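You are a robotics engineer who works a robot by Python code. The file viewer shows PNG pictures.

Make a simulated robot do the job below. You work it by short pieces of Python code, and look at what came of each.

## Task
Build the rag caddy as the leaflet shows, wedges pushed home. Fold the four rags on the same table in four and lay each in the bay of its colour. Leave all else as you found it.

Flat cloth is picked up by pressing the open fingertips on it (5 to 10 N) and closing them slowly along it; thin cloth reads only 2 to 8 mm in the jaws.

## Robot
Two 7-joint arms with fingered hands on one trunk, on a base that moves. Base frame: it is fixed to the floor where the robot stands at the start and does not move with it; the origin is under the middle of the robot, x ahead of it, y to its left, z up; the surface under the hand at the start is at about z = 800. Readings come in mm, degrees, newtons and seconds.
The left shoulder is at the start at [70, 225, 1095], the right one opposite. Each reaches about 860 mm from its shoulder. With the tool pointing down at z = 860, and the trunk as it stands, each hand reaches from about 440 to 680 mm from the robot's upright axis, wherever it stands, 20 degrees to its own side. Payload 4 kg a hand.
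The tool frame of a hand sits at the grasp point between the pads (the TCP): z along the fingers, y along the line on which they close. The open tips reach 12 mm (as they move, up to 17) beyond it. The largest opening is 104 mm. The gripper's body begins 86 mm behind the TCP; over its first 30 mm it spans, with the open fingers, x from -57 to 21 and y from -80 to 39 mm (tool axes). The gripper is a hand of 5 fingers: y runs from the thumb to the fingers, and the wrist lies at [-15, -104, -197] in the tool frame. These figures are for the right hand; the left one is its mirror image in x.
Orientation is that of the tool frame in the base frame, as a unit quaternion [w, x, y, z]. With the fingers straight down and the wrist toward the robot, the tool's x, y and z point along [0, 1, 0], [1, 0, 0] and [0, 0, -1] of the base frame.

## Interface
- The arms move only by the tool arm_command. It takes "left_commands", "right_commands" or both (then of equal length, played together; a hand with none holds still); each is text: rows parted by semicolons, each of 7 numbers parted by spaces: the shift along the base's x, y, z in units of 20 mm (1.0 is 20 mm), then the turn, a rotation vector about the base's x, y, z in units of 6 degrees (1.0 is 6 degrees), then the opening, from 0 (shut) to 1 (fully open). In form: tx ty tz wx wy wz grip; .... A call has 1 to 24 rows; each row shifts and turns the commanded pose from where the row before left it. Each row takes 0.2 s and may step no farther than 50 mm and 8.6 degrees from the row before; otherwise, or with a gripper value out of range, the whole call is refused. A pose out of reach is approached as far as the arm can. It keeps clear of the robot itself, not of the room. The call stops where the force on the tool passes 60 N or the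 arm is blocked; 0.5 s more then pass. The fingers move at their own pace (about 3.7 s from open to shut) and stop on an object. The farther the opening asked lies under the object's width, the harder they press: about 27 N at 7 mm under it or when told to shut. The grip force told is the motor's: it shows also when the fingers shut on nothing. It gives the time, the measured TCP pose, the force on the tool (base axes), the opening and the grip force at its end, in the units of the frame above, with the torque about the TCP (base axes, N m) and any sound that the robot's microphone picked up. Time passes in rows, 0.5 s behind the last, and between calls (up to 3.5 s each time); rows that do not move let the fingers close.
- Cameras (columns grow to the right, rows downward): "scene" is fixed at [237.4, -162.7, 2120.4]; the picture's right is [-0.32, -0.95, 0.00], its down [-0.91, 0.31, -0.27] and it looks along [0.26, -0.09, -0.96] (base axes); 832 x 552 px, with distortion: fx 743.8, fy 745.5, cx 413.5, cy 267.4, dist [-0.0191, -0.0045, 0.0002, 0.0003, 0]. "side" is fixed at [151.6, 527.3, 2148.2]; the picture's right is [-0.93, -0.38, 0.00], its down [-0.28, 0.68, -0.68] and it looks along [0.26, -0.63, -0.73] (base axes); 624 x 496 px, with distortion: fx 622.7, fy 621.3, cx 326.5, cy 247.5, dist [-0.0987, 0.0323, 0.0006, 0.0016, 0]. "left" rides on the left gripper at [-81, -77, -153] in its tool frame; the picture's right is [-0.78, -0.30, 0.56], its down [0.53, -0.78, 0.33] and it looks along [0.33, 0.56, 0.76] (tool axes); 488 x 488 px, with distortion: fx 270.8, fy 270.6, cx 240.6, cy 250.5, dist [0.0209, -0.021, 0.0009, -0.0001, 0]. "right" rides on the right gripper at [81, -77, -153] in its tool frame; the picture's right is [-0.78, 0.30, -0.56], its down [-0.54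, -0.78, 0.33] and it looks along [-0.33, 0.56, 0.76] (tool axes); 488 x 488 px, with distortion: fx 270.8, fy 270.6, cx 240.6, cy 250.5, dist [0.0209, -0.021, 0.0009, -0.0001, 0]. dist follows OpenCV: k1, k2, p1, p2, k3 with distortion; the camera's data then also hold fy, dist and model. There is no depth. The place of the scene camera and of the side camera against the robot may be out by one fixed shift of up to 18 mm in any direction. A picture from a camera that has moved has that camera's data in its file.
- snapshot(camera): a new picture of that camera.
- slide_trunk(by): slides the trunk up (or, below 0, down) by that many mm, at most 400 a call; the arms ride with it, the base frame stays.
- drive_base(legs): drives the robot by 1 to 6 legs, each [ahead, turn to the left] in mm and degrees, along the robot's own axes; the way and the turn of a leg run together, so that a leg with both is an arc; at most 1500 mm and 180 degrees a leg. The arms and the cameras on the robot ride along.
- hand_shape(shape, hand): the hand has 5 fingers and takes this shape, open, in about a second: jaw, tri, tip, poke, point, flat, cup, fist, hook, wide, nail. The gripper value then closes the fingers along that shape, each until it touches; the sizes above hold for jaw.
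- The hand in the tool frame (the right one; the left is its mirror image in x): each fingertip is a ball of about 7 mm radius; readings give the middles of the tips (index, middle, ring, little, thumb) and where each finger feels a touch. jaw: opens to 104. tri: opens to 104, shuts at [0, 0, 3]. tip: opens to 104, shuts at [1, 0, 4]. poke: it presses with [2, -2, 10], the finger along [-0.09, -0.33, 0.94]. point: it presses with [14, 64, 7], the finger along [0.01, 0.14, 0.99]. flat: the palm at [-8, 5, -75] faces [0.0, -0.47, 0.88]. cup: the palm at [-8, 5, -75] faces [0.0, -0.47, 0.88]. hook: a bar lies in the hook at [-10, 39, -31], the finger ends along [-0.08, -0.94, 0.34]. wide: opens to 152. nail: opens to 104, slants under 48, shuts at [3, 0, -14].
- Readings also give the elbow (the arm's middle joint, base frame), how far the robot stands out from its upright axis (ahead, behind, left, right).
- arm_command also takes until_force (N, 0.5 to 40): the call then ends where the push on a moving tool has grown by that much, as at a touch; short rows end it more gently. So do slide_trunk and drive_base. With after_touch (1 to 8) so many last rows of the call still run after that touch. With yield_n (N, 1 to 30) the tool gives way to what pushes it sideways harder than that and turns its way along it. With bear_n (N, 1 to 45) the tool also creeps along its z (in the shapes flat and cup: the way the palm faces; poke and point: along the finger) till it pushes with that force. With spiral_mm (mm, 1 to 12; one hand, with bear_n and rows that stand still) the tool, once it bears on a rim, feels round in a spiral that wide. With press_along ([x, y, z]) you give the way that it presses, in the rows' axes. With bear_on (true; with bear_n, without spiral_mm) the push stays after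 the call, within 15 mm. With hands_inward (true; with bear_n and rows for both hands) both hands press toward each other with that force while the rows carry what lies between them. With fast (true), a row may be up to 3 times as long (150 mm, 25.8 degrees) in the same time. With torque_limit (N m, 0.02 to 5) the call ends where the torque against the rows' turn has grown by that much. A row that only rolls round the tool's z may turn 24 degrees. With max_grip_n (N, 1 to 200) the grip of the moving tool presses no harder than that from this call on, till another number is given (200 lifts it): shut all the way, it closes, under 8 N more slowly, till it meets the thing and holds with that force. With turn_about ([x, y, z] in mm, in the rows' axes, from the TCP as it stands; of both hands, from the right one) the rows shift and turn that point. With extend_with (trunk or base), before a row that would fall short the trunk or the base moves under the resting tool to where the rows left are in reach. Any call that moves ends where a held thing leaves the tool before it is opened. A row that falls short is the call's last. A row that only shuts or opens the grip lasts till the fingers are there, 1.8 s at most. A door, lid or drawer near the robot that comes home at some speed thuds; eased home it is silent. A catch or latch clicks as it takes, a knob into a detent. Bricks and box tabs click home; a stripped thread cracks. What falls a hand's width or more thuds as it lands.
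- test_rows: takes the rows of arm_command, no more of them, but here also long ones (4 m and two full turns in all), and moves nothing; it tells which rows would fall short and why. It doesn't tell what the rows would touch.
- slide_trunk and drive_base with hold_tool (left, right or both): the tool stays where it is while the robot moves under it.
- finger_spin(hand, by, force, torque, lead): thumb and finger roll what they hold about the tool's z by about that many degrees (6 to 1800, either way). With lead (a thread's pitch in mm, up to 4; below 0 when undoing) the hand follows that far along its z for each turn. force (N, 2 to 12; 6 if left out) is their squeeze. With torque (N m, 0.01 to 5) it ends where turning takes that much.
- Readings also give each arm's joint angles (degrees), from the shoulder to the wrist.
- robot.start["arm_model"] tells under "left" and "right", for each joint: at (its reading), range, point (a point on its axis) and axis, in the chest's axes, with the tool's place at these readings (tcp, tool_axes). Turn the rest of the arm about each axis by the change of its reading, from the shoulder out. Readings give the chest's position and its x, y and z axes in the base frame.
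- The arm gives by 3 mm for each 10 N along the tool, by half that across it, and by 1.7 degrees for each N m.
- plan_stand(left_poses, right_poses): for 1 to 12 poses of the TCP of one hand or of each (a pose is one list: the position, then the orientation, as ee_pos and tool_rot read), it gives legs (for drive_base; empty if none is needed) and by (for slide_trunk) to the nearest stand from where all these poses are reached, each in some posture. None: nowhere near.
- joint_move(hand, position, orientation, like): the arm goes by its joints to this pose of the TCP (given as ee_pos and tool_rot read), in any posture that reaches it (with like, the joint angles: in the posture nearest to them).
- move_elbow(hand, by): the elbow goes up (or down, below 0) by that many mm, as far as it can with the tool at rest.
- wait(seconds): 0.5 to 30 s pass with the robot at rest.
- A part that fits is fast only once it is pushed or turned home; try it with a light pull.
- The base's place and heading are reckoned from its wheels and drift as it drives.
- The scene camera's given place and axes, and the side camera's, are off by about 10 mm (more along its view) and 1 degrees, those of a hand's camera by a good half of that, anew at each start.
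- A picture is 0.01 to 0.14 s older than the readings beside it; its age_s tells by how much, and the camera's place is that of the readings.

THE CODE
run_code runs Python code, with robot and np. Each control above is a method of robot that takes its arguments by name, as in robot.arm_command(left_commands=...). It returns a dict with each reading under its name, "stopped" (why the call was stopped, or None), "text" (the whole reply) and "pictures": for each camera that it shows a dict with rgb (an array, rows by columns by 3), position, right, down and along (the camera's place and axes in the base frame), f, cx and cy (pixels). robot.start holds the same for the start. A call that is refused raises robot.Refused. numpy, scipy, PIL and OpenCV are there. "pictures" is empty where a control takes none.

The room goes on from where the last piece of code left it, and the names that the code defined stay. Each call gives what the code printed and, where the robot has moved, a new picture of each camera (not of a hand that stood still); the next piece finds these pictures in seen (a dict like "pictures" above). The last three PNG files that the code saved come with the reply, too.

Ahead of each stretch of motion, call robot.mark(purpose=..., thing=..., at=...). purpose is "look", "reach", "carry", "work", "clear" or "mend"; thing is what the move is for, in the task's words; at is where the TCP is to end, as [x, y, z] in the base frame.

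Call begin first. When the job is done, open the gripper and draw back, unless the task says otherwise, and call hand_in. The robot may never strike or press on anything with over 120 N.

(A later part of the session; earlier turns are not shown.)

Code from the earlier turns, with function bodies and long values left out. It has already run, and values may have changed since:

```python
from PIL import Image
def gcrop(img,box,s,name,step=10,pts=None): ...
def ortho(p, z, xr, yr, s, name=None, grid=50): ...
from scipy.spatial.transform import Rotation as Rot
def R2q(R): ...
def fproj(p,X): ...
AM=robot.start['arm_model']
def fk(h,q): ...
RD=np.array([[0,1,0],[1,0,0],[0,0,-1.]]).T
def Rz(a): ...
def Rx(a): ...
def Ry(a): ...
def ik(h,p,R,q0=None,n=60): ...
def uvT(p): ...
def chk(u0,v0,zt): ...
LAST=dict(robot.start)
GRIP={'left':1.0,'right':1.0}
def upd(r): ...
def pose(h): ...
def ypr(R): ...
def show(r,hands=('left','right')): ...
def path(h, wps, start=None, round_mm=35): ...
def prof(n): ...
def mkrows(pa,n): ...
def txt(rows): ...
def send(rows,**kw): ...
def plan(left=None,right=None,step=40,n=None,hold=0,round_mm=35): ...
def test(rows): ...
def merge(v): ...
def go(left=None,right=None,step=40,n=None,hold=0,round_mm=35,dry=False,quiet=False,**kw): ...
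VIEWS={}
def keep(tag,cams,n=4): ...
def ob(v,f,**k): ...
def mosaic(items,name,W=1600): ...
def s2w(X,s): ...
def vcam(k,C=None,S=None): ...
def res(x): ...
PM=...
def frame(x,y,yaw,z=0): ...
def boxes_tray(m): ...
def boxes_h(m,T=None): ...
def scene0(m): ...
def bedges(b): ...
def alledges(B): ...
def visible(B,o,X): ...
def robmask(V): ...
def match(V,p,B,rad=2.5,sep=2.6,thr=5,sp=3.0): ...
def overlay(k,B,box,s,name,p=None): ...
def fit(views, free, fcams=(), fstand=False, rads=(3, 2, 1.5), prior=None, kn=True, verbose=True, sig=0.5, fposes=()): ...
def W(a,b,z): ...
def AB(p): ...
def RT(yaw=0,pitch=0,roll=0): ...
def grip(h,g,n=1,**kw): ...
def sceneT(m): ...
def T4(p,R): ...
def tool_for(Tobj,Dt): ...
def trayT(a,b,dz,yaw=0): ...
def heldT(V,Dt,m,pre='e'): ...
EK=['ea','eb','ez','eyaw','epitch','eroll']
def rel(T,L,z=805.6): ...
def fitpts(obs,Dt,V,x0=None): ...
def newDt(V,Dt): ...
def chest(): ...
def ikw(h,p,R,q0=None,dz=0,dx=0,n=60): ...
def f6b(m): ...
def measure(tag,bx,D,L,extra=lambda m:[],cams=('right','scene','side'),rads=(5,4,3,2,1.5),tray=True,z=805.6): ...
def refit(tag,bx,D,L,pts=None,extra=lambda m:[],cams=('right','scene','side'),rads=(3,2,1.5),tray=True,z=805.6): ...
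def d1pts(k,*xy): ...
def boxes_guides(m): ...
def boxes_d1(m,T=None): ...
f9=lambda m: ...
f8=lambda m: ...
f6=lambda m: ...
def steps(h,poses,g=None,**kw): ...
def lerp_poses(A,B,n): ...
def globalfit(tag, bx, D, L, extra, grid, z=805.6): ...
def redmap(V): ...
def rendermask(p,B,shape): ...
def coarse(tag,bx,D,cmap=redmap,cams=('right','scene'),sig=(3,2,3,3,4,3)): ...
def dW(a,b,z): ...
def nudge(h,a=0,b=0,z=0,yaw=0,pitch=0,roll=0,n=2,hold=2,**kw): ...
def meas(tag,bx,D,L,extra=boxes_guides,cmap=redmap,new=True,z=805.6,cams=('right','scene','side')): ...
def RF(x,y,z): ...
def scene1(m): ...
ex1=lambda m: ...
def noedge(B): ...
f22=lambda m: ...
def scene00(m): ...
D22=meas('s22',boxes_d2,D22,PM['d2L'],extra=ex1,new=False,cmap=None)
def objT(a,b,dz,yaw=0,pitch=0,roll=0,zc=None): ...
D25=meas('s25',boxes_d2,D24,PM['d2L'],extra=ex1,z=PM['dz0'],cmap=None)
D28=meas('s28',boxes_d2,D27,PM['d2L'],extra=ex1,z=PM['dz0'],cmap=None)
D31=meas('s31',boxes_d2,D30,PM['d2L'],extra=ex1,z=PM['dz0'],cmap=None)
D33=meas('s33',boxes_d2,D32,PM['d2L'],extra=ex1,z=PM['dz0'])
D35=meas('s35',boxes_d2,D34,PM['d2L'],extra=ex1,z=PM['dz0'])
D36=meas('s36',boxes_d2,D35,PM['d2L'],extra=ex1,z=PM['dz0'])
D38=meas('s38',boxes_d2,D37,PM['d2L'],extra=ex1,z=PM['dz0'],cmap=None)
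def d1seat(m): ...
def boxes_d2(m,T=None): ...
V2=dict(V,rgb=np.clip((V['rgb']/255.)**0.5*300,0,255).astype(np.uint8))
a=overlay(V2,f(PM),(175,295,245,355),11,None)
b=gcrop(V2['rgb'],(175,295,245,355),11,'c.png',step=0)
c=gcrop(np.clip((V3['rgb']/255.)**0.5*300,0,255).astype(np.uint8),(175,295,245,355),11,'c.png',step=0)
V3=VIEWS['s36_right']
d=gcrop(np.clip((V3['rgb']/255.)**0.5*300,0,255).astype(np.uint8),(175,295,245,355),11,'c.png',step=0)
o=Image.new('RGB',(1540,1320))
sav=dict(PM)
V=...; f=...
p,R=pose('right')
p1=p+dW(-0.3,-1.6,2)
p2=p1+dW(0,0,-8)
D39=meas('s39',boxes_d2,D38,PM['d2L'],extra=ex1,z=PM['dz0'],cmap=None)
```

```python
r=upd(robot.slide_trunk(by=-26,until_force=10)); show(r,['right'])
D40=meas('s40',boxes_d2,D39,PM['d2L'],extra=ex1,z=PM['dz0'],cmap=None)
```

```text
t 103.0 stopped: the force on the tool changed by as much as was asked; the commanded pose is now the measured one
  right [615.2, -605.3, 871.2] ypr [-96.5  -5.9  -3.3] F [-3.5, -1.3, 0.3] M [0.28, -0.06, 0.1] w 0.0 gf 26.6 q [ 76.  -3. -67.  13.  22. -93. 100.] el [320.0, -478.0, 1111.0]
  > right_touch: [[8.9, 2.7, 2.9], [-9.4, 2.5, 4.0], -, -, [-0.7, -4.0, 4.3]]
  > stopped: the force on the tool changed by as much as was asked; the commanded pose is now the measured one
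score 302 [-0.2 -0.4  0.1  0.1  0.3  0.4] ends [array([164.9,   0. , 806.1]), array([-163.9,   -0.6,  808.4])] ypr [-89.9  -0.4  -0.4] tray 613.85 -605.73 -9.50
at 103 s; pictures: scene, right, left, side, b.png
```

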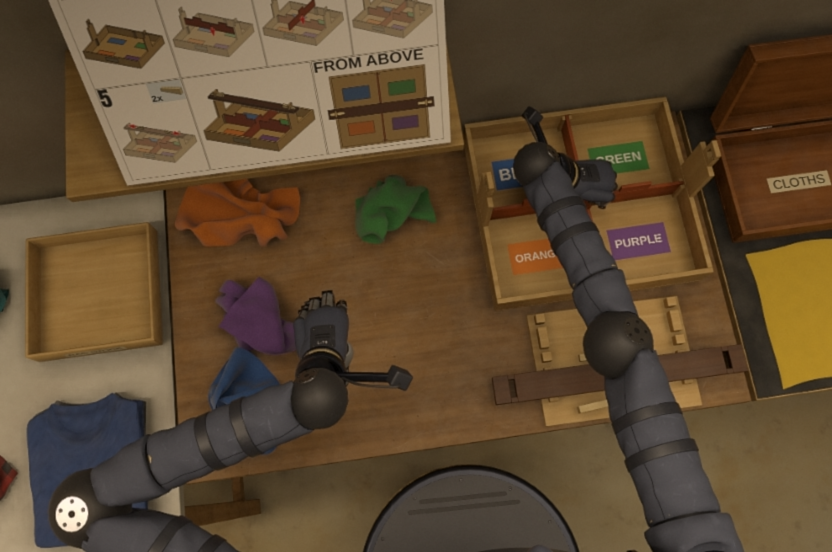

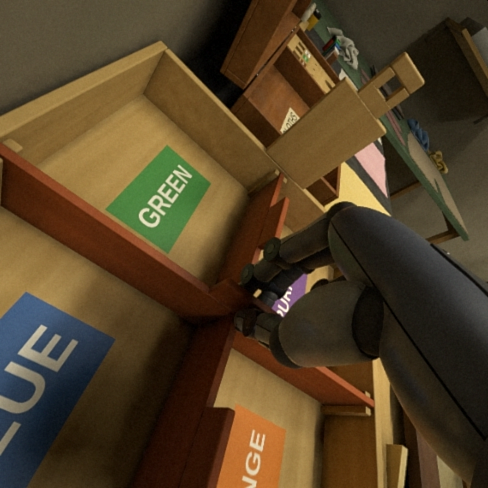

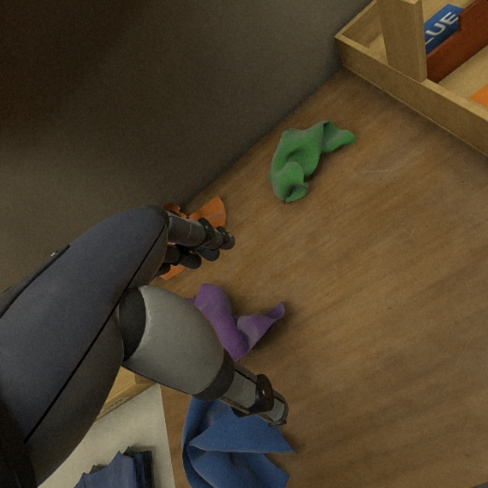

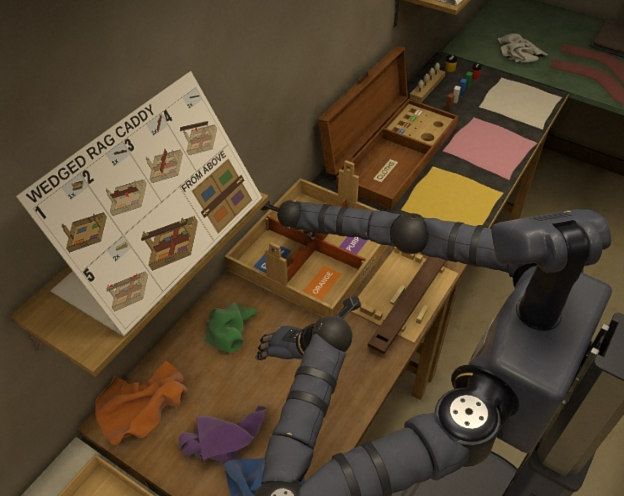

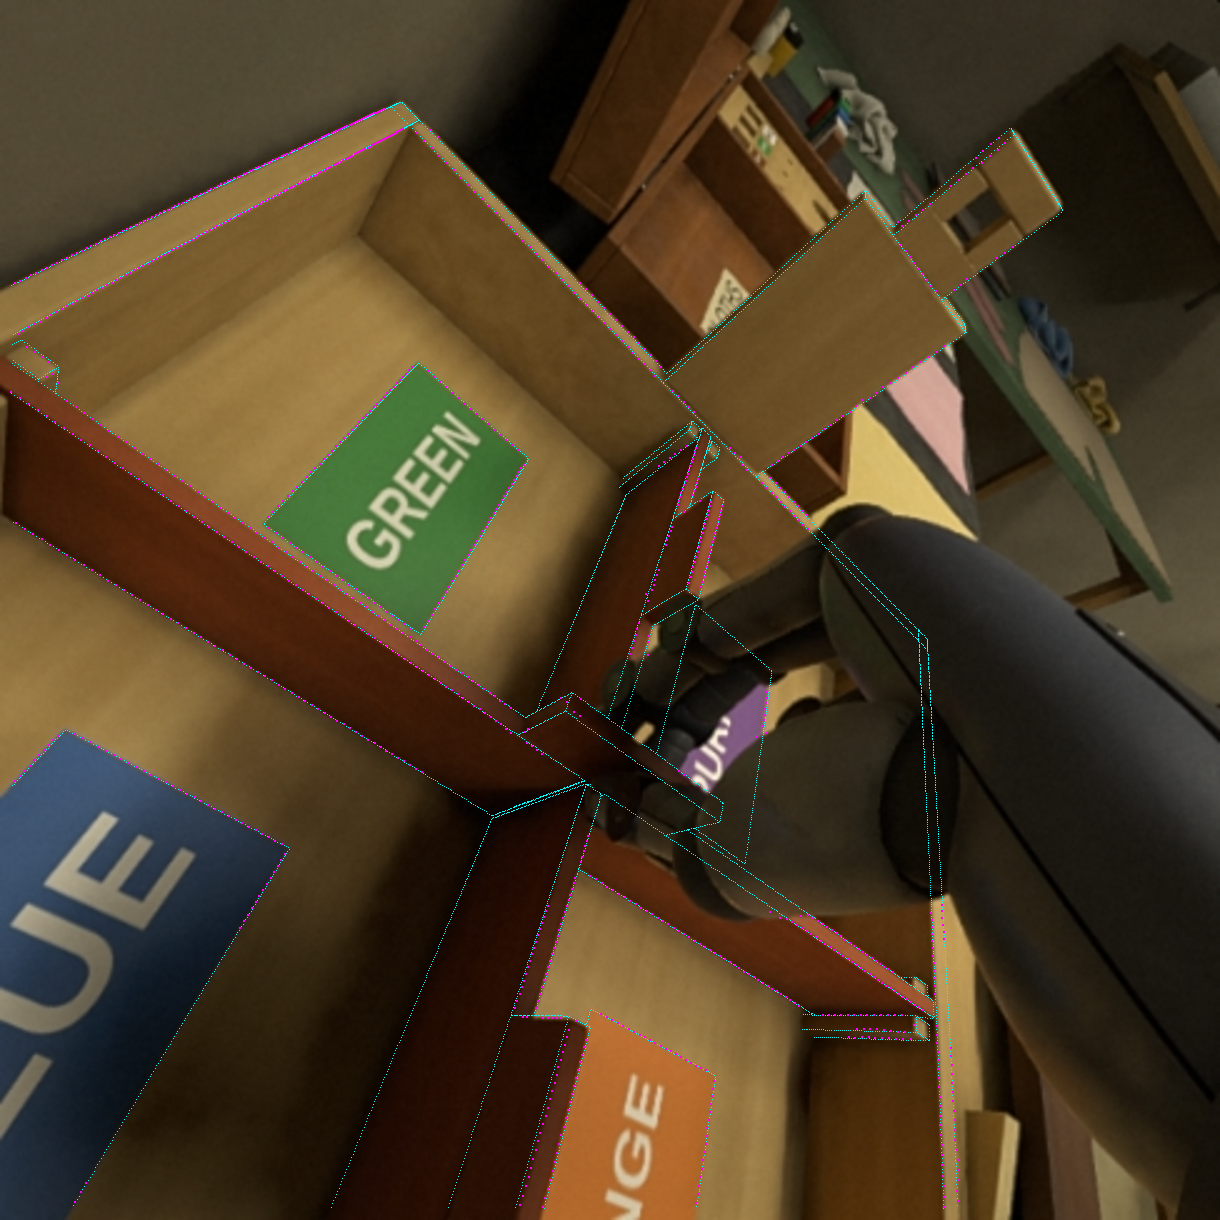

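```python
def orthoT(V,z,ar,br,s,name=None,grid=20,gain=1.0):
    p=vcam(V) if 'cam' in V else V
    Z=Rz(-PM['tyaw']);q=dict(p);q['position']=AB(p['position'])
    for k in('right','down','along'): q[k]=Z@p[k]
    if gain!=1: q['rgb']=np.clip(p['rgb']*gain,0,255).astype(np.uint8)
    return ortho(q,z,ar,br,s,name,grid)
orthoT(VIEWS['s20_right'],820,(-420,-170),(-250,250),3,'a.png')
orthoT(VIEWS['s19_scene'],820,(-420,-170),(-250,250),3,'c.png',gain=1.4)
ah=AB([PM['hx'],PM['hy'],0]);print(ah,chest()[0])
for dz in (0,40):
  for h,b in (('left',160),('right',-160)):
    q=np.array(LAST['left_joint angles']) if h=='left' else np.array([8,48,-15,134,32,-80,36])
    for nm,p in [('hover',W(ah[0],b,920)),('pick',W(ah[0],b,829)),('up',W(ah[0],b,1000)),('over',W(0,b,1020)),('seat',W(0,b,968))]:
        q,e,an,mg,el=ikw(h,p,RT(),q,dz=dz);print(dz,h,nm,np.round(q),round(e,1),round(mg),np.round(AB(el)))
```

```text
[-323.     0.3    0. ] [ -21.  -209.4 1182.5]
0 left hover [  97.   -7. -107.  113.   59.  -92.  126.] 0.0 16 [-290.  435. 1218.]
0 left pick [  75.   -4. -108.  108.   39.  -97.  120.] 0.0 18 [-297.  449. 1094.]
0 left up [ 114.   -6. -103.  115.   75.  -87.  125.] 0.0 17 [-314.  440. 1313.]
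0 left over [ 94.  -8. -90.  45.  61. -73.  61.] 0.0 15 [-291.  423. 1203.]
0 left seat [ 87.  -8. -87.  46.  53. -71.  62.] 0.0 15 [-291.  423. 1164.]
0 right hover [-26.  53.  36. 128.  59. -76.  10.] 0.0 16 [-715. -209. 1006.]
0 right pick [-25.  41.  27. 121.  48. -69.   0.] 0.0 23 [-730. -162.  955.]
0 right up [-26.  63.  46. 129.  70. -82.  16.] 0.0 15 [-696. -241. 1056.]
0 right over [-64. 139.  40.  58. 124. -39.   1.] 0.0 2 [-408. -162. 1283.]
0 right seat [-66. 140.  35.  59. 128. -31.  -1.] 16.4 0 [-399. -157. 1274.]
40 left hover [  88.   -6. -108.  111.   50.  -95.  125.] 0.0 17 [-288.  438. 1205.]
40 left pick [  64.   -2. -106.  104.   28.  -98.  114.] 0.0 17 [-318.  462. 1074.]
40 left up [ 106.   -6. -105.  114.   67.  -89.  126.] 0.0 17 [-299.  435. 1308.]
40 left over [ 89.  -8. -89.  46.  56. -71.  62.] 0.0 15 [-291.  424. 1217.]
40 left seat [ 82.  -9. -86.  44.  48. -69.  63.] 0.0 14 [-294.  420. 1179.]
40 right hover [-26.  48.  32. 126.  54. -72.   6.] 0.0 18 [-724. -192. 1026.]
40 right pick [-24.  37.  24. 117.  45. -64.  -4.] 0.0 27 [-733. -143.  980.]
40 right up [-26.  58.  41. 129.  64. -79.  13.] 0.0 15 [-706. -226. 1069.]
40 right over [ 65.  40. -36.  59.  53. -72.  -0.] 0.0 43 [-402. -159. 1129.]
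40 right seat [ 61.  41. -40.  57.  55. -65.   0.] 0.0 50 [-410. -160. 1113.]
at 103 s; pictures: a.png, c.png
```

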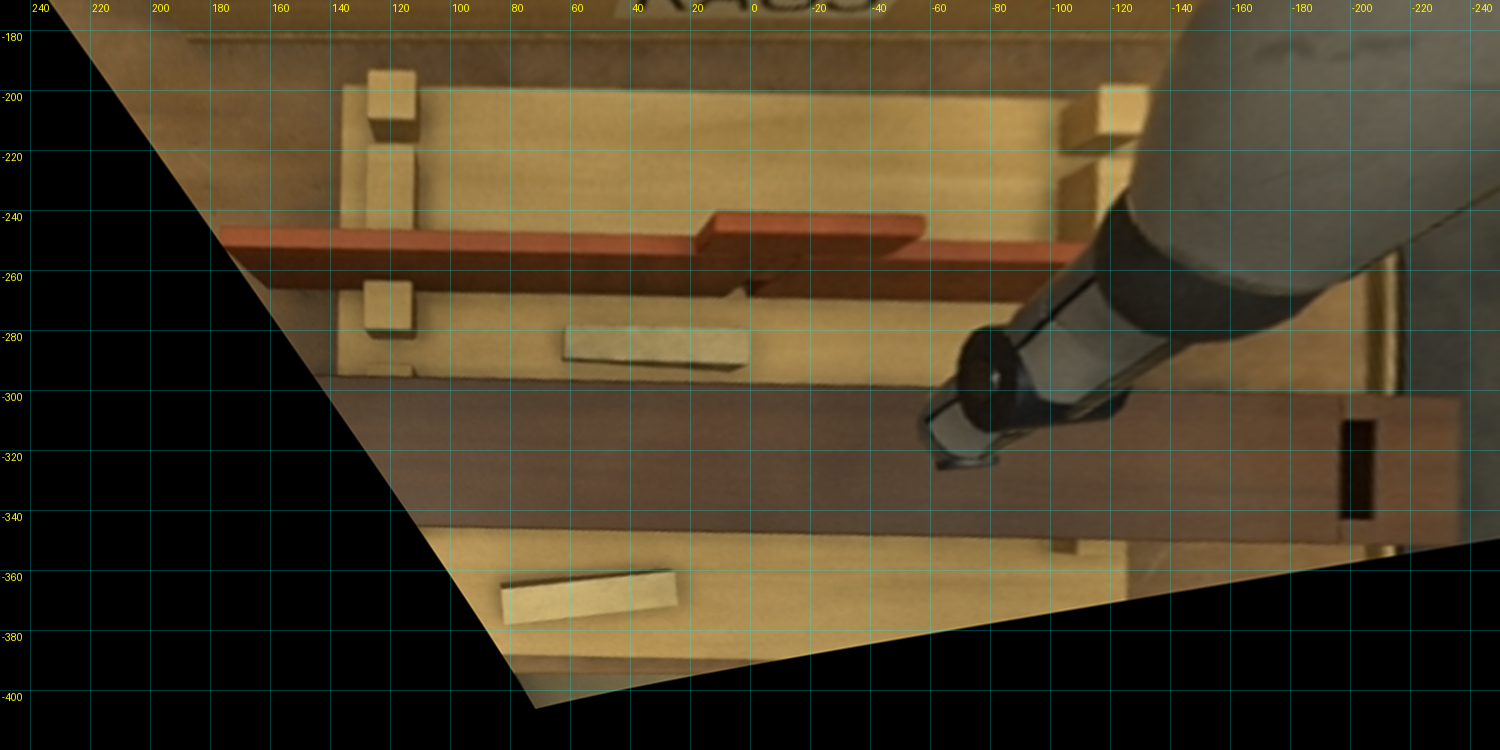

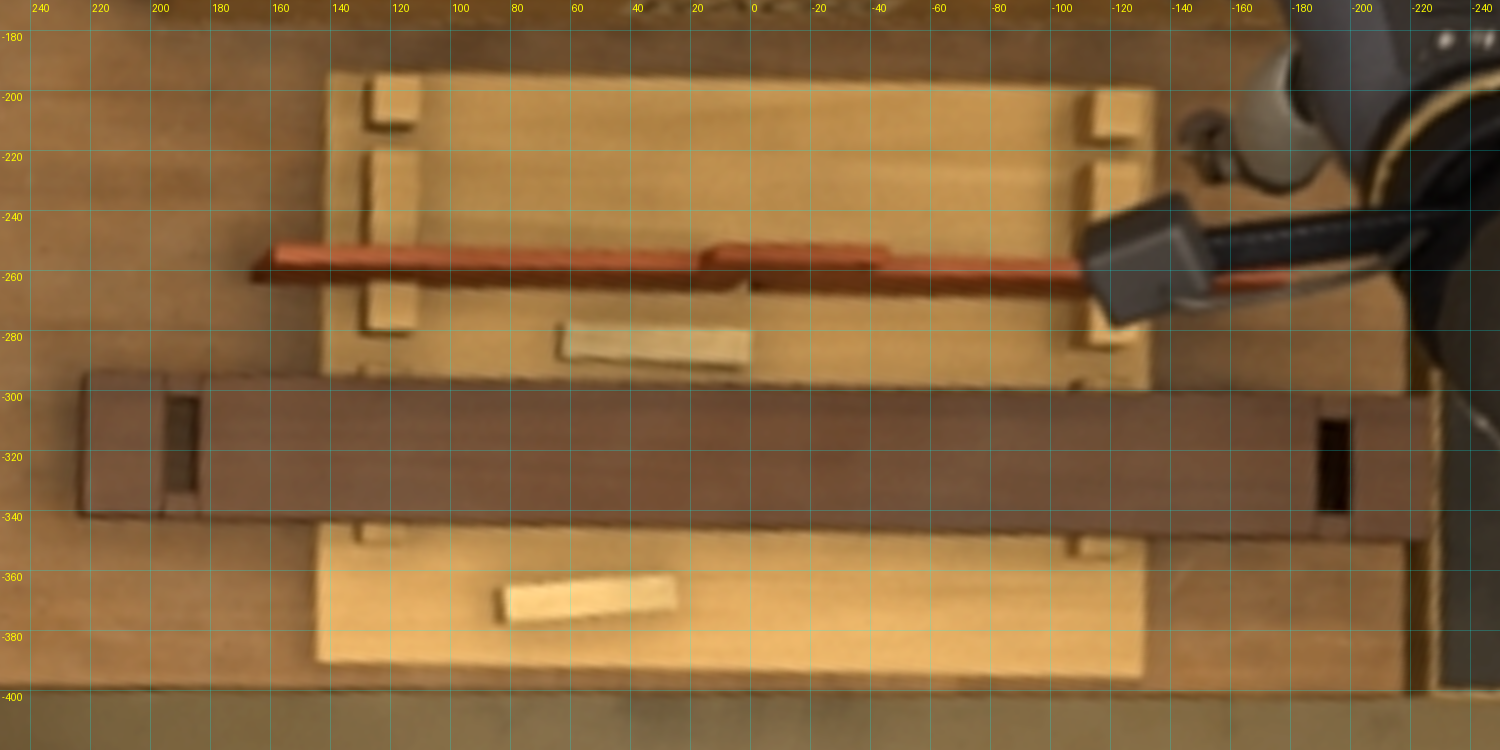

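```python
def HW(a,b,z): return Rz(PM['hyaw'])@np.array([a,b,0.])+np.array([PM['hx'],PM['hy'],z])
RH=Rz(PM['hyaw'])@RD
robot.mark(purpose='clear',thing='cross divider',at=list(pose('right')[0]+[0,0,60]))
r=send({'right':[[0]*6+[0.16]]})
p,R=pose('right')
r=go(right=[(p+dW(-6,0,62),None,0.25)],step=25,quiet=True)
keep('s41',['right'])
robot.mark(purpose='reach',thing='handle',at=list(HW(0,-160,829)))
r=upd(robot.hand_shape(shape='tri',hand='left')); GRIP['left']=1.0
wl=[(HW(0,160,905),RH,0.64)];wr=[(W(-150,-60,960),RT(-40),0.64),(HW(0,-160,905),RH,0.64)]
go(left=wl,right=wr,dry=True)
```

```text
14 rows: every row is in reach
left fingertips at the last pose, as now bent (base frame): [[380.0, -413.0, 902.0], [384.0, -397.0, 901.0], [322.0, -369.0, 958.0], [322.0, -358.0, 962.0], [266.0, -384.0, 903.0]]
right fingertips at the last pose, as now bent (base frame): [[287.0, -704.0, 901.0], [284.0, -722.0, 901.0], [254.0, -733.0, 960.0], [251.0, -743.0, 967.0], [244.0, -705.0, 902.0]]
at 107 s; pictures: scene, right, side
```

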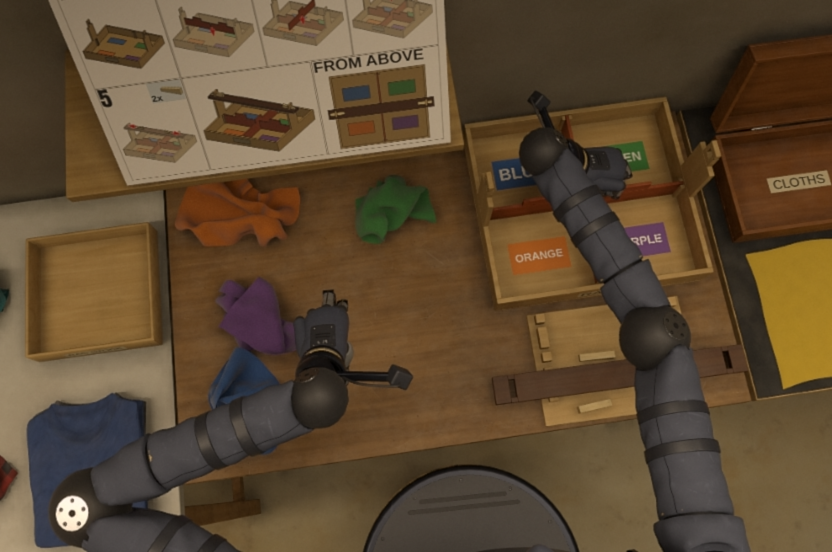

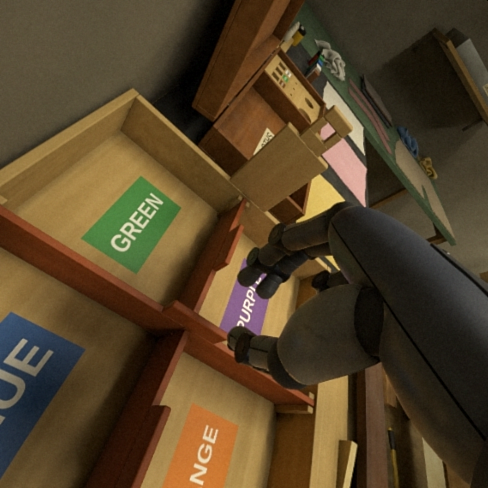

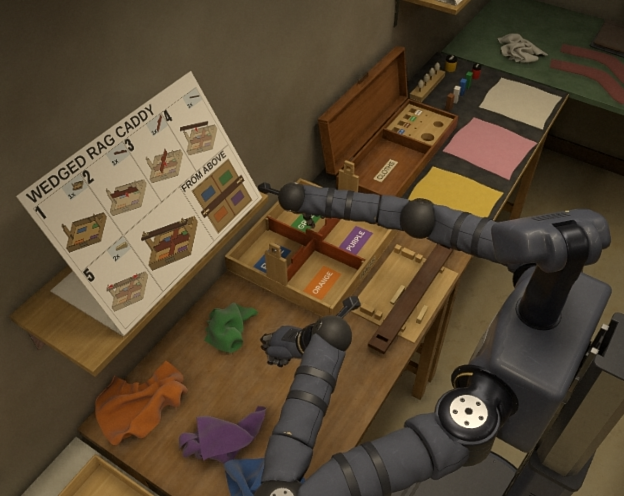

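```python
r=go(left=wl,right=wr,step=38,hold=1)
print(r['left_fingertips'],r['right_fingertips'])
keep('s42',['right','left','scene','side'])
PM.update(la1=0.5,lb1=-0.5,ly1=0.1)
def d2seat(m): return boxes_d2(m,frame(m['tx'],m['ty'],m['tyaw']-90))
ex2=lambda m: boxes_guides(m)+d1seat(m)+d2seat(m)
def scene2(m): return boxes_tray(m)+ex2(m)+boxes_h(m)
for c in ('right','left'):
    fit([('s42_'+c,scene2)],['tx','ty','tyaw','hx','hy','hyaw'],rads=(5,4,3,2,1.5),prior={'hy':1.0})
a=overlay('s42_left',scene2(PM),(0,0,488,488),1.6,None);b=overlay('s42_right',scene2(PM),(0,0,488,488),1.6,None)
o=Image.new('RGB',(1564,781));o.paste(a,(0,0));o.paste(b,(782,0));o.save('a.png')
```

```text
t 110.0 stopped: None
  left [324.4, -394.8, 904.8] ypr [-10.9  -0.1   0.2] F [1.7, -1.1, -0.9] M [0.1, 0.37, 0.08] w 66.2 gf 0.1 q [  76.   -2.  -96.  113.   41. -107.  112.] el [401.0, -105.0, 1102.0]
  right [265.8, -709.5, 905.3] ypr [-10.7  -0.2   0.1] F [-2.9, -0.6, -1.1] M [0.19, -0.4, 0.04] w 64.1 gf 0.1 q [ 38. 107. -65. 128.  56. -30.  45.] el [-110.0, -749.0, 1250.0]
  > left joints allow a turn about the tool's z of: [270.0, -60.0]
  > right joints allow a turn about the tool's z of: [130.0, -10.0]
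[[-8.7, 39.8, 3.6], [9.4, 40.0, 5.1], [25.1, -7.4, -55.0], [37.5, -8.4, -62.4], [0.2, -40.9, 3.0]] [[8.6, 40.7, 4.0], [-8.7, 40.0, 4.7], [-24.6, -6.9, -54.8], [-36.5, -8.4, -61.0], [0.5, -41.2, 3.2]]
tx=614.68(0.06) ty=-606.05(0.04) tyaw=-9.48(0.02) hx=296.12(0.07) hy=-551.66(0.17) hyaw=-10.60(0.03)
[('s42_right', 975, 0.2)]
tx=615.55(0.07) ty=-606.23(0.06) tyaw=-9.46(0.03) hx=295.43(0.07) hy=-548.67(0.20) hyaw=-10.68(0.03)
[('s42_left', 938, 0.28)]
at 110 s; pictures: scene, right, left, side, a.png
```

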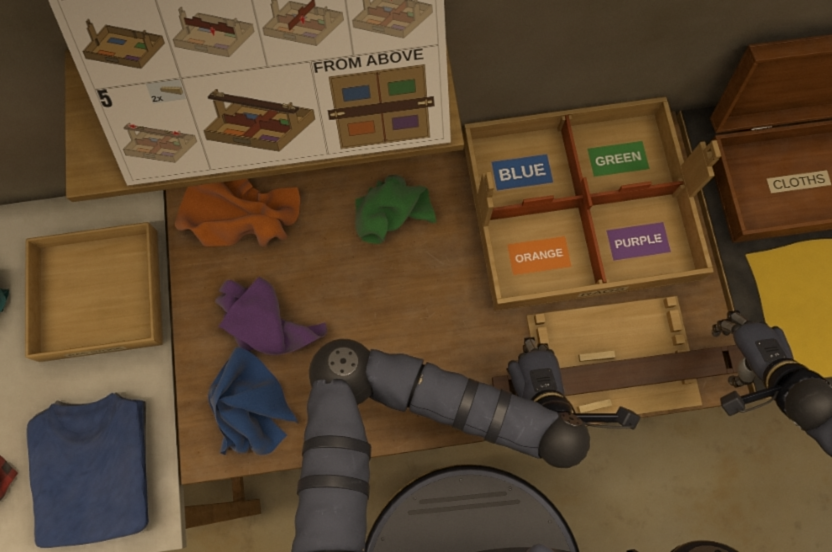

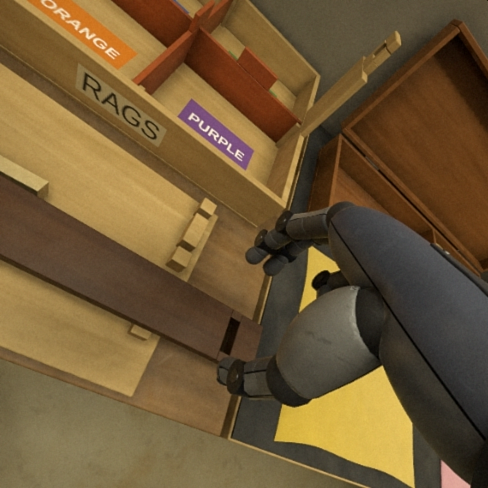

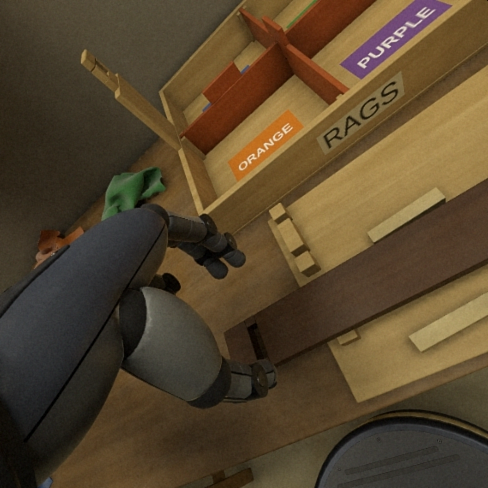

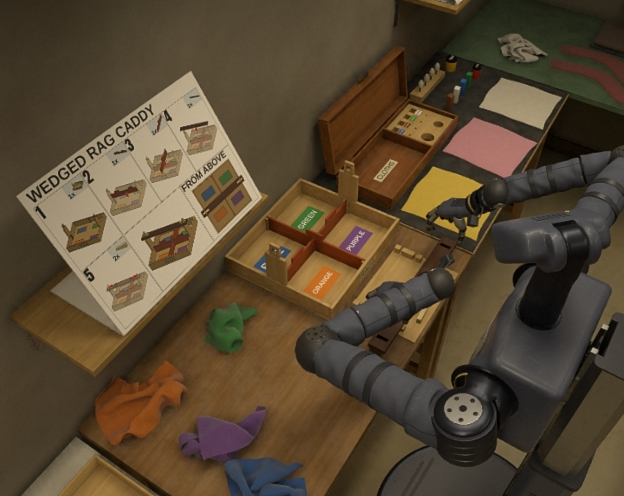

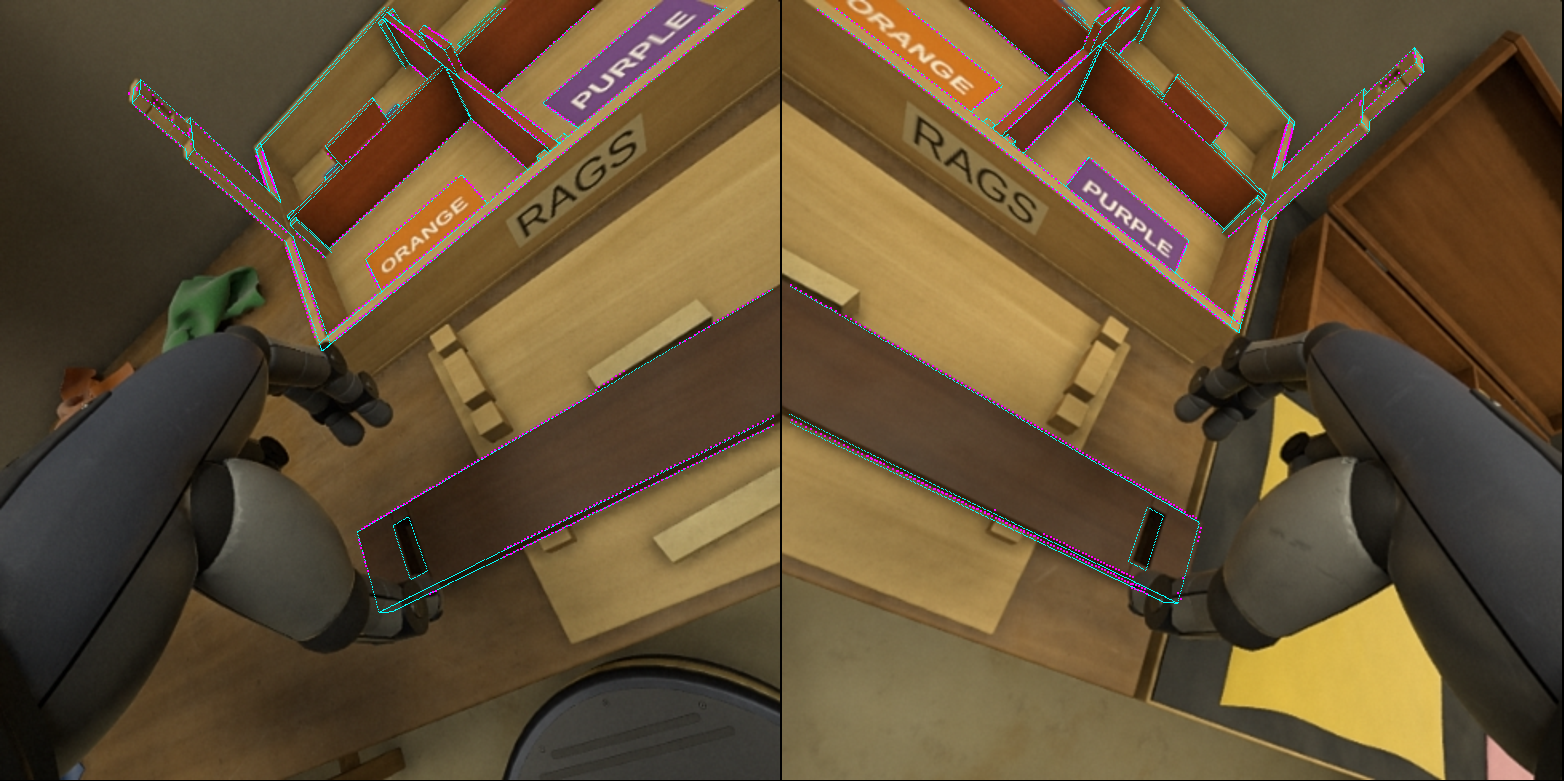

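```python
PM.update(tx=614.7,ty=-605.9,tyaw=-9.5,hx=295.6,hy=-551.2,hyaw=-10.62)
qa=np.array(LAST['right_joint angles']);c,C=chest()
def ik_fix(h,p,R,q0,fixj,val,n=80):
    m=AM[h];rg=np.array(m['range']);c,C=chest();p=C.T@(p-c);R=C.T@R;q=np.array(q0,float);q[fixj]=val;fr=[i for i in range(7) if i!=fixj]
    for it in range(n):
        t,Rt,P_,A_=fk(h,q);e=np.r_[(p-t)/200,Rot.from_matrix(R@Rt.T).as_rotvec()];J=np.r_[np.cross(A_,t-P_).T/200,A_.T][:,fr]
        dq=J.T@np.linalg.solve(J@J.T+1e-4*np.eye(6),e);dq*=min(1,0.3/max(1e-9,np.abs(dq).max()));q[fr]+=np.degrees(dq);q=np.clip(q,rg[:,0],rg[:,1])
    return q,np.linalg.norm(e[:3])*200
def jpath(h,qb,n=7):
    qa=np.array(LAST[h+'_joint angles']);c,C=chest()
    return np.array([np.round(AB(C@fk(h,qa*(1-s)+qb*s)[0]+c)) for s in np.linspace(0,1,n)])
pt=HW(0,-160,905)
for v in (60,45,30):
    qb,e=ik_fix('right',pt,RH,[-26,53,36,128,59,-76,10],1,v);print(np.round(qb),round(e,1));print(jpath('right',qb).tolist())
```

```text
[-39.  60.  38. 128.  59. -65.  17.] 0.0
[[-327.0, -159.0, 906.0], [-296.0, -115.0, 905.0], [-277.0, -77.0, 906.0], [-267.0, -58.0, 908.0], [-269.0, -65.0, 910.0], [-287.0, -101.0, 909.0], [-327.0, -159.0, 905.0]]
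[-21.  45.  34. 128.  54. -81.   6.] 0.0
[[-327.0, -159.0, 906.0], [-286.0, -109.0, 909.0], [-259.0, -68.0, 918.0], [-245.0, -50.0, 928.0], [-247.0, -62.0, 933.0], [-271.0, -102.0, 926.0], [-327.0, -159.0, 905.0]]
[ -8.  30.  36. 128.  46. -96.  -7.] 0.0
[[-327.0, -159.0, 906.0], [-274.0, -103.0, 917.0], [-237.0, -60.0, 938.0], [-218.0, -46.0, 960.0], [-221.0, -66.0, 968.0], [-254.0, -111.0, 950.0], [-327.0, -159.0, 905.0]]
at 110 s; pictures: none, as the robot has not moved
```

```python
qb,e=ik_fix('right',pt,RH,[-26,53,36,128,59,-76,10],1,44)
r=upd(robot.joint_move(hand='right',position=list(pt),orientation=R2q(RH),like=list(qb))); show(r)
Hs={}
def hposes(a,b,z,yaw=0):
    return {h:(W(a,b,z)+Rz(PM['tyaw']+yaw)@np.array([0,s*160,0.]),RT(yaw)) for h,s in (('left',1),('right',-1))}
gl=HW(0,160,829);gr=HW(0,-160,829)
A=hposes(-323,0,1010);B=hposes(-60,0,1025);Cc=hposes(0,0,1020);Dd=hposes(0,0,965)
go(left=[(gl,RH),A['left'],B['left'],Cc['left'],Dd['left']],right=[(gr,RH),A['right'],B['right'],Cc['right'],Dd['right']],dry=True)
```

```text
t 113.4 stopped: None
  left [324.2, -395.0, 904.8] ypr [-10.9  -0.1   0.2] F [0.7, 0.6, 0.6] M [-0.13, 0.12, 0.03] w 66.2 gf 0.0 q [  77.   -2.  -96.  113.   42. -106.  112.] el [402.0, -106.0, 1106.0]
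  right [266.0, -708.5, 904.8] ypr [-10.6   0.1   0.2] F [-0.1, -0.5, -1.4] M [0.2, 0.03, 0.06] w 64.1 gf 0.1 q [-20.  44.  34. 128.  54. -82.   5.] el [-114.0, -664.0, 962.0]
18 rows: every row is in reach
left fingertips at the last pose, as now bent (base frame): [[679.0, -463.0, 961.0], [682.0, -446.0, 961.0], [638.0, -422.0, 1020.0], [639.0, -410.0, 1027.0], [601.0, -441.0, 962.0]]
right fingertips at the last pose, as now bent (base frame): [[630.0, -761.0, 962.0], [627.0, -779.0, 962.0], [577.0, -787.0, 1021.0], [575.0, -797.0, 1028.0], [548.0, -757.0, 963.0]]
at 113 s; pictures: scene, side
```

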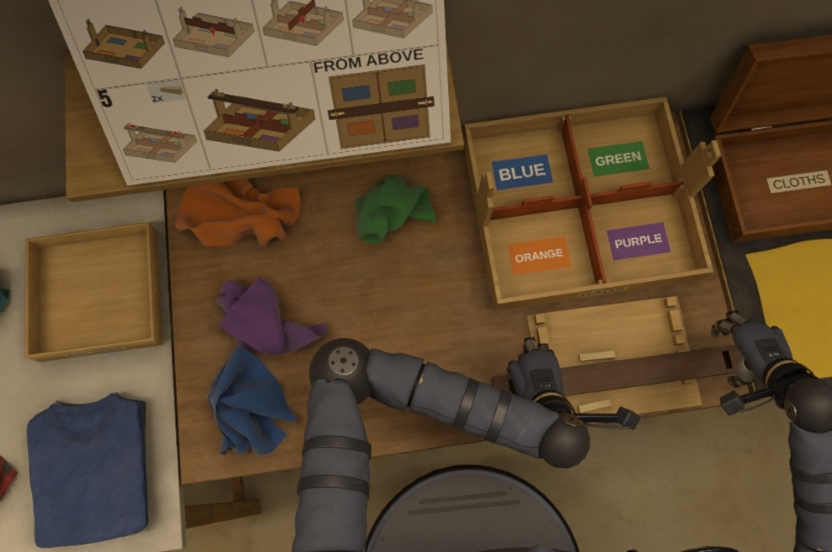

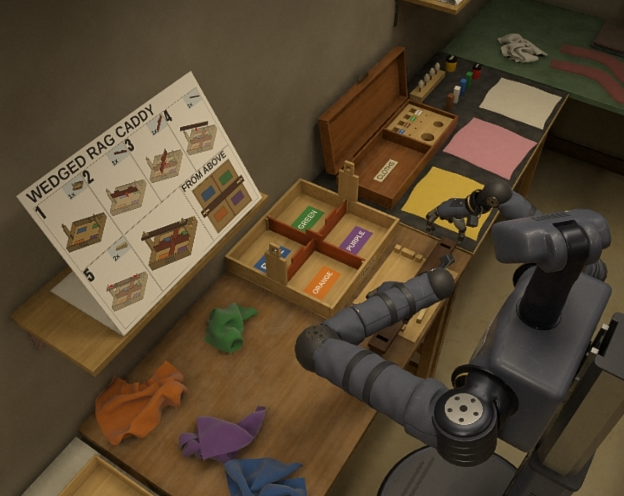

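```python
r=go(left=[(gl,RH)],right=[(gr,RH)],step=20)
r=grip(['left','right'],0.38,3)
keep('s43',['right','left'])
```

```text
t 114.9 stopped: None
  left [325.2, -393.9, 829.2] ypr [-10.4  -0.1  -0.2] F [-1.7, 1.6, 0.8] M [-0.17, -0.03, -0.05] w 66.2 gf 0.1 q [  69.   -1. -103.  108.   32. -101.  113.] el [389.0, -97.0, 1060.0]
  right [266.3, -709.2, 829.0] ypr [-10.4  -0.2  -0.3] F [-0.9, -0.4, 1.1] M [-0.04, 0.06, 0.14] w 64.1 gf 0.0 q [-24.  38.  28. 123.  46. -71.  -1.] el [-130.0, -631.0, 943.0]
  > left joints allow a turn about the tool's z of: [100.0, -70.0]
  > right joints allow a turn about the tool's z of: [130.0, -200.0]
t 116.6 stopped: None
  left [325.4, -393.8, 828.9] ypr [-10.4  -0.2  -0.3] F [-1.3, 1.0, 0.6] M [-0.09, -0.01, -0.07] w 42.8 gf 9.6 q [  69.   -1. -103.  108.   32. -101.  113.] el [389.0, -97.0, 1060.0]
  right [266.0, -708.9, 828.9] ypr [-10.5  -0.2  -0.3] F [-1.3, -0.1, 2.0] M [0.09, 0.02, 0.18] w 42.8 gf 9.8 q [-24.  38.  28. 123.  46. -71.  -1.] el [-130.0, -631.0, 943.0]
  > left_mean force: [-1.21, 1.18, 0.54]
  > left_touch: [[-8.9, 22.7, 3.6], [8.7, 23.7, 3.9], -, -, [-0.1, -25.3, 2.5]]
  > right_mean force: [-1.5, -0.33, 1.63]
  > right_touch: [[8.5, 23.4, 3.8], [-8.6, 24.1, 4.2], -, -, [0.8, -24.3, 2.4]]
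  > left joints allow a turn about the tool's z of: [100.0, -70.0]
  > right joints allow a turn about the tool's z of: [130.0, -200.0]
  tips [[-8.9, 28.3, 4.2], [8.4, 29.2, 4.4], [24.8, -6.3, -64.1], [35.9, -7.2, -70.6], [0.1, -30.0, 3.1]]
  tips [[9.1, 28.8, 4.6], [-8.8, 29.5, 4.2], [-25.1, -5.6, -64.0], [-35.6, -6.3, -69.5], [-0.2, -30.7, 3.4]]
at 117 s; pictures: scene, right, left, side
```

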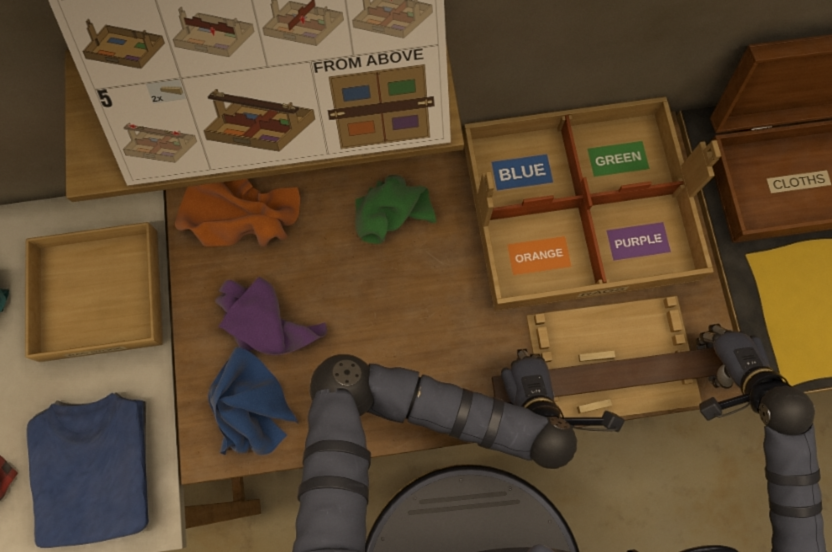

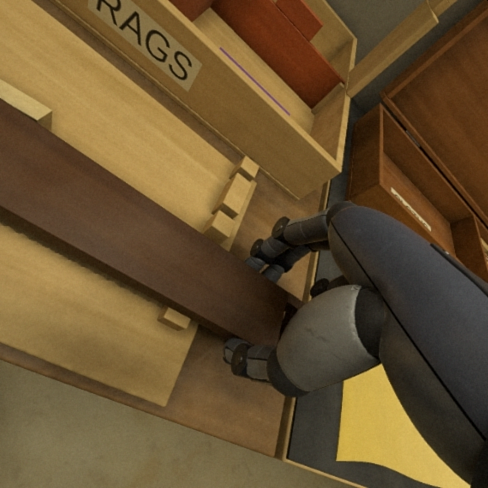

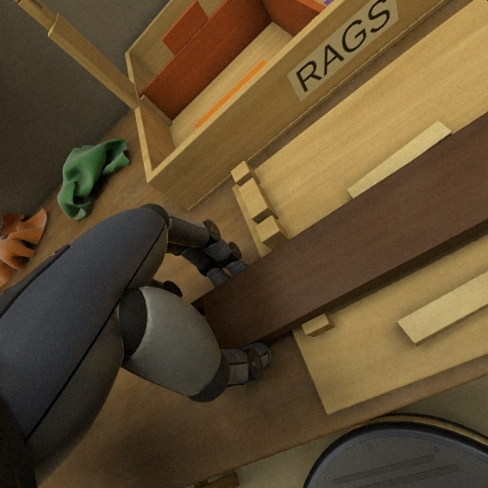

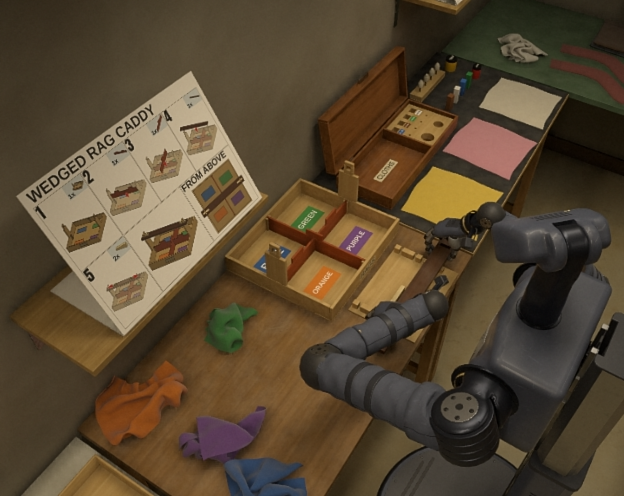

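```python
for c in ('right','left'):
    fit([('s43_'+c,scene2)],['hx','hy','hyaw'],rads=(4,3,2,1.5),prior={'hy':0.1}); print(c,HW(0,0,0),(np.array(HW(0,0,0))-pose(c)[0])@pose(c)[1])
PM.update(hx=295.6,hy=-551.2,hyaw=-10.6)
TH=frame(PM['hx'],PM['hy'],PM['hyaw'])
DH={h:np.linalg.inv(T4(*pose(h)))@TH for h in('left','right')}
def hT(a,b,zb,yaw=0,pitch=0,roll=0): return objT(a,b,zb-PM['hz0'],yaw,pitch,roll,zc=PM['hz0'])
def both(Ts,g=None,**kw):
    return go(**{h:[tool_for(T,DH[h])+(g,) for T in Ts] for h in DH},**kw)
ah=AB([PM['hx'],PM['hy'],0])
Ts=[hT(ah[0],ah[1],880,-1.1),hT(-200,0,1005,-0.5),hT(-80,0,1020),hT(0,0,1010)]
both(Ts,0.35,step=30,dry=True)
robot.mark(purpose='carry',thing='handle',at=list(tool_for(hT(0,0,959),DH['right'])[0]))
r=both(Ts,0.35,step=30,hold=2)
keep('s44',['right','left','scene','side'])
```

```text
hx=296.26(0.07) hy=-551.18(0.10) hyaw=-10.55(0.04)
[('s43_right', 728, 0.29)]
right [ 296.3 -551.2    0. ] [165.   -1.9 828. ]
hx=295.72(0.06) hy=-551.18(0.10) hyaw=-10.66(0.05)
[('s43_left', 614, 0.34)]
left [ 295.7 -551.2    0. ] [-155.7   -3.6  829.7]
16 rows: every row is in reach
left fingertips at the last pose, as now bent (base frame): [[667.0, -461.0, 1017.0], [671.0, -444.0, 1016.0], [639.0, -422.0, 1084.0], [640.0, -411.0, 1090.0], [611.0, -443.0, 1018.0]]
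right fingertips at the last pose, as now bent (base frame): [[618.0, -760.0, 1016.0], [615.0, -778.0, 1016.0], [578.0, -787.0, 1084.0], [576.0, -798.0, 1091.0], [558.0, -759.0, 1017.0]]
t 121.2 stopped: None
  left [641.6, -447.8, 1019.6] ypr [-9.3  0.2 -0.1] F [-0.4, -0.6, 0.1] M [0.09, 0.27, -0.1] w 41.0 gf 17.9 q [ 91.  -8. -84.  45.  56. -75.  60.] el [397.0, -141.0, 1192.0]
  right [588.1, -764.1, 1020.3] ypr [-9.5 -0.2 -0.5] F [-2.7, 0.8, -1.5] M [-0.03, -0.39, -0.05] w 40.3 gf 15.8 q [ 66.  36. -24.  59.  44. -80.  -4.] el [211.0, -681.0, 1088.0]
  > left_mean force: [-0.48, -0.82, -0.31]
  > left_touch: [[-9.4, 22.8, 3.8], [8.9, 23.4, 4.1], -, -, [-0.6, -25.5, 3.3]]
  > right_mean force: [-3.37, 0.52, -1.51]
  > right_touch: [[8.6, 24.4, 4.4], [-8.6, 23.1, 4.0], -, -, [-0.9, -24.0, 2.9]]
  > left joints allow a turn about the tool's z of: [70.0, -20.0]
  > right joints allow a turn about the tool's z of: [90.0, -40.0]
at 121 s; pictures: scene, right, left, side
```

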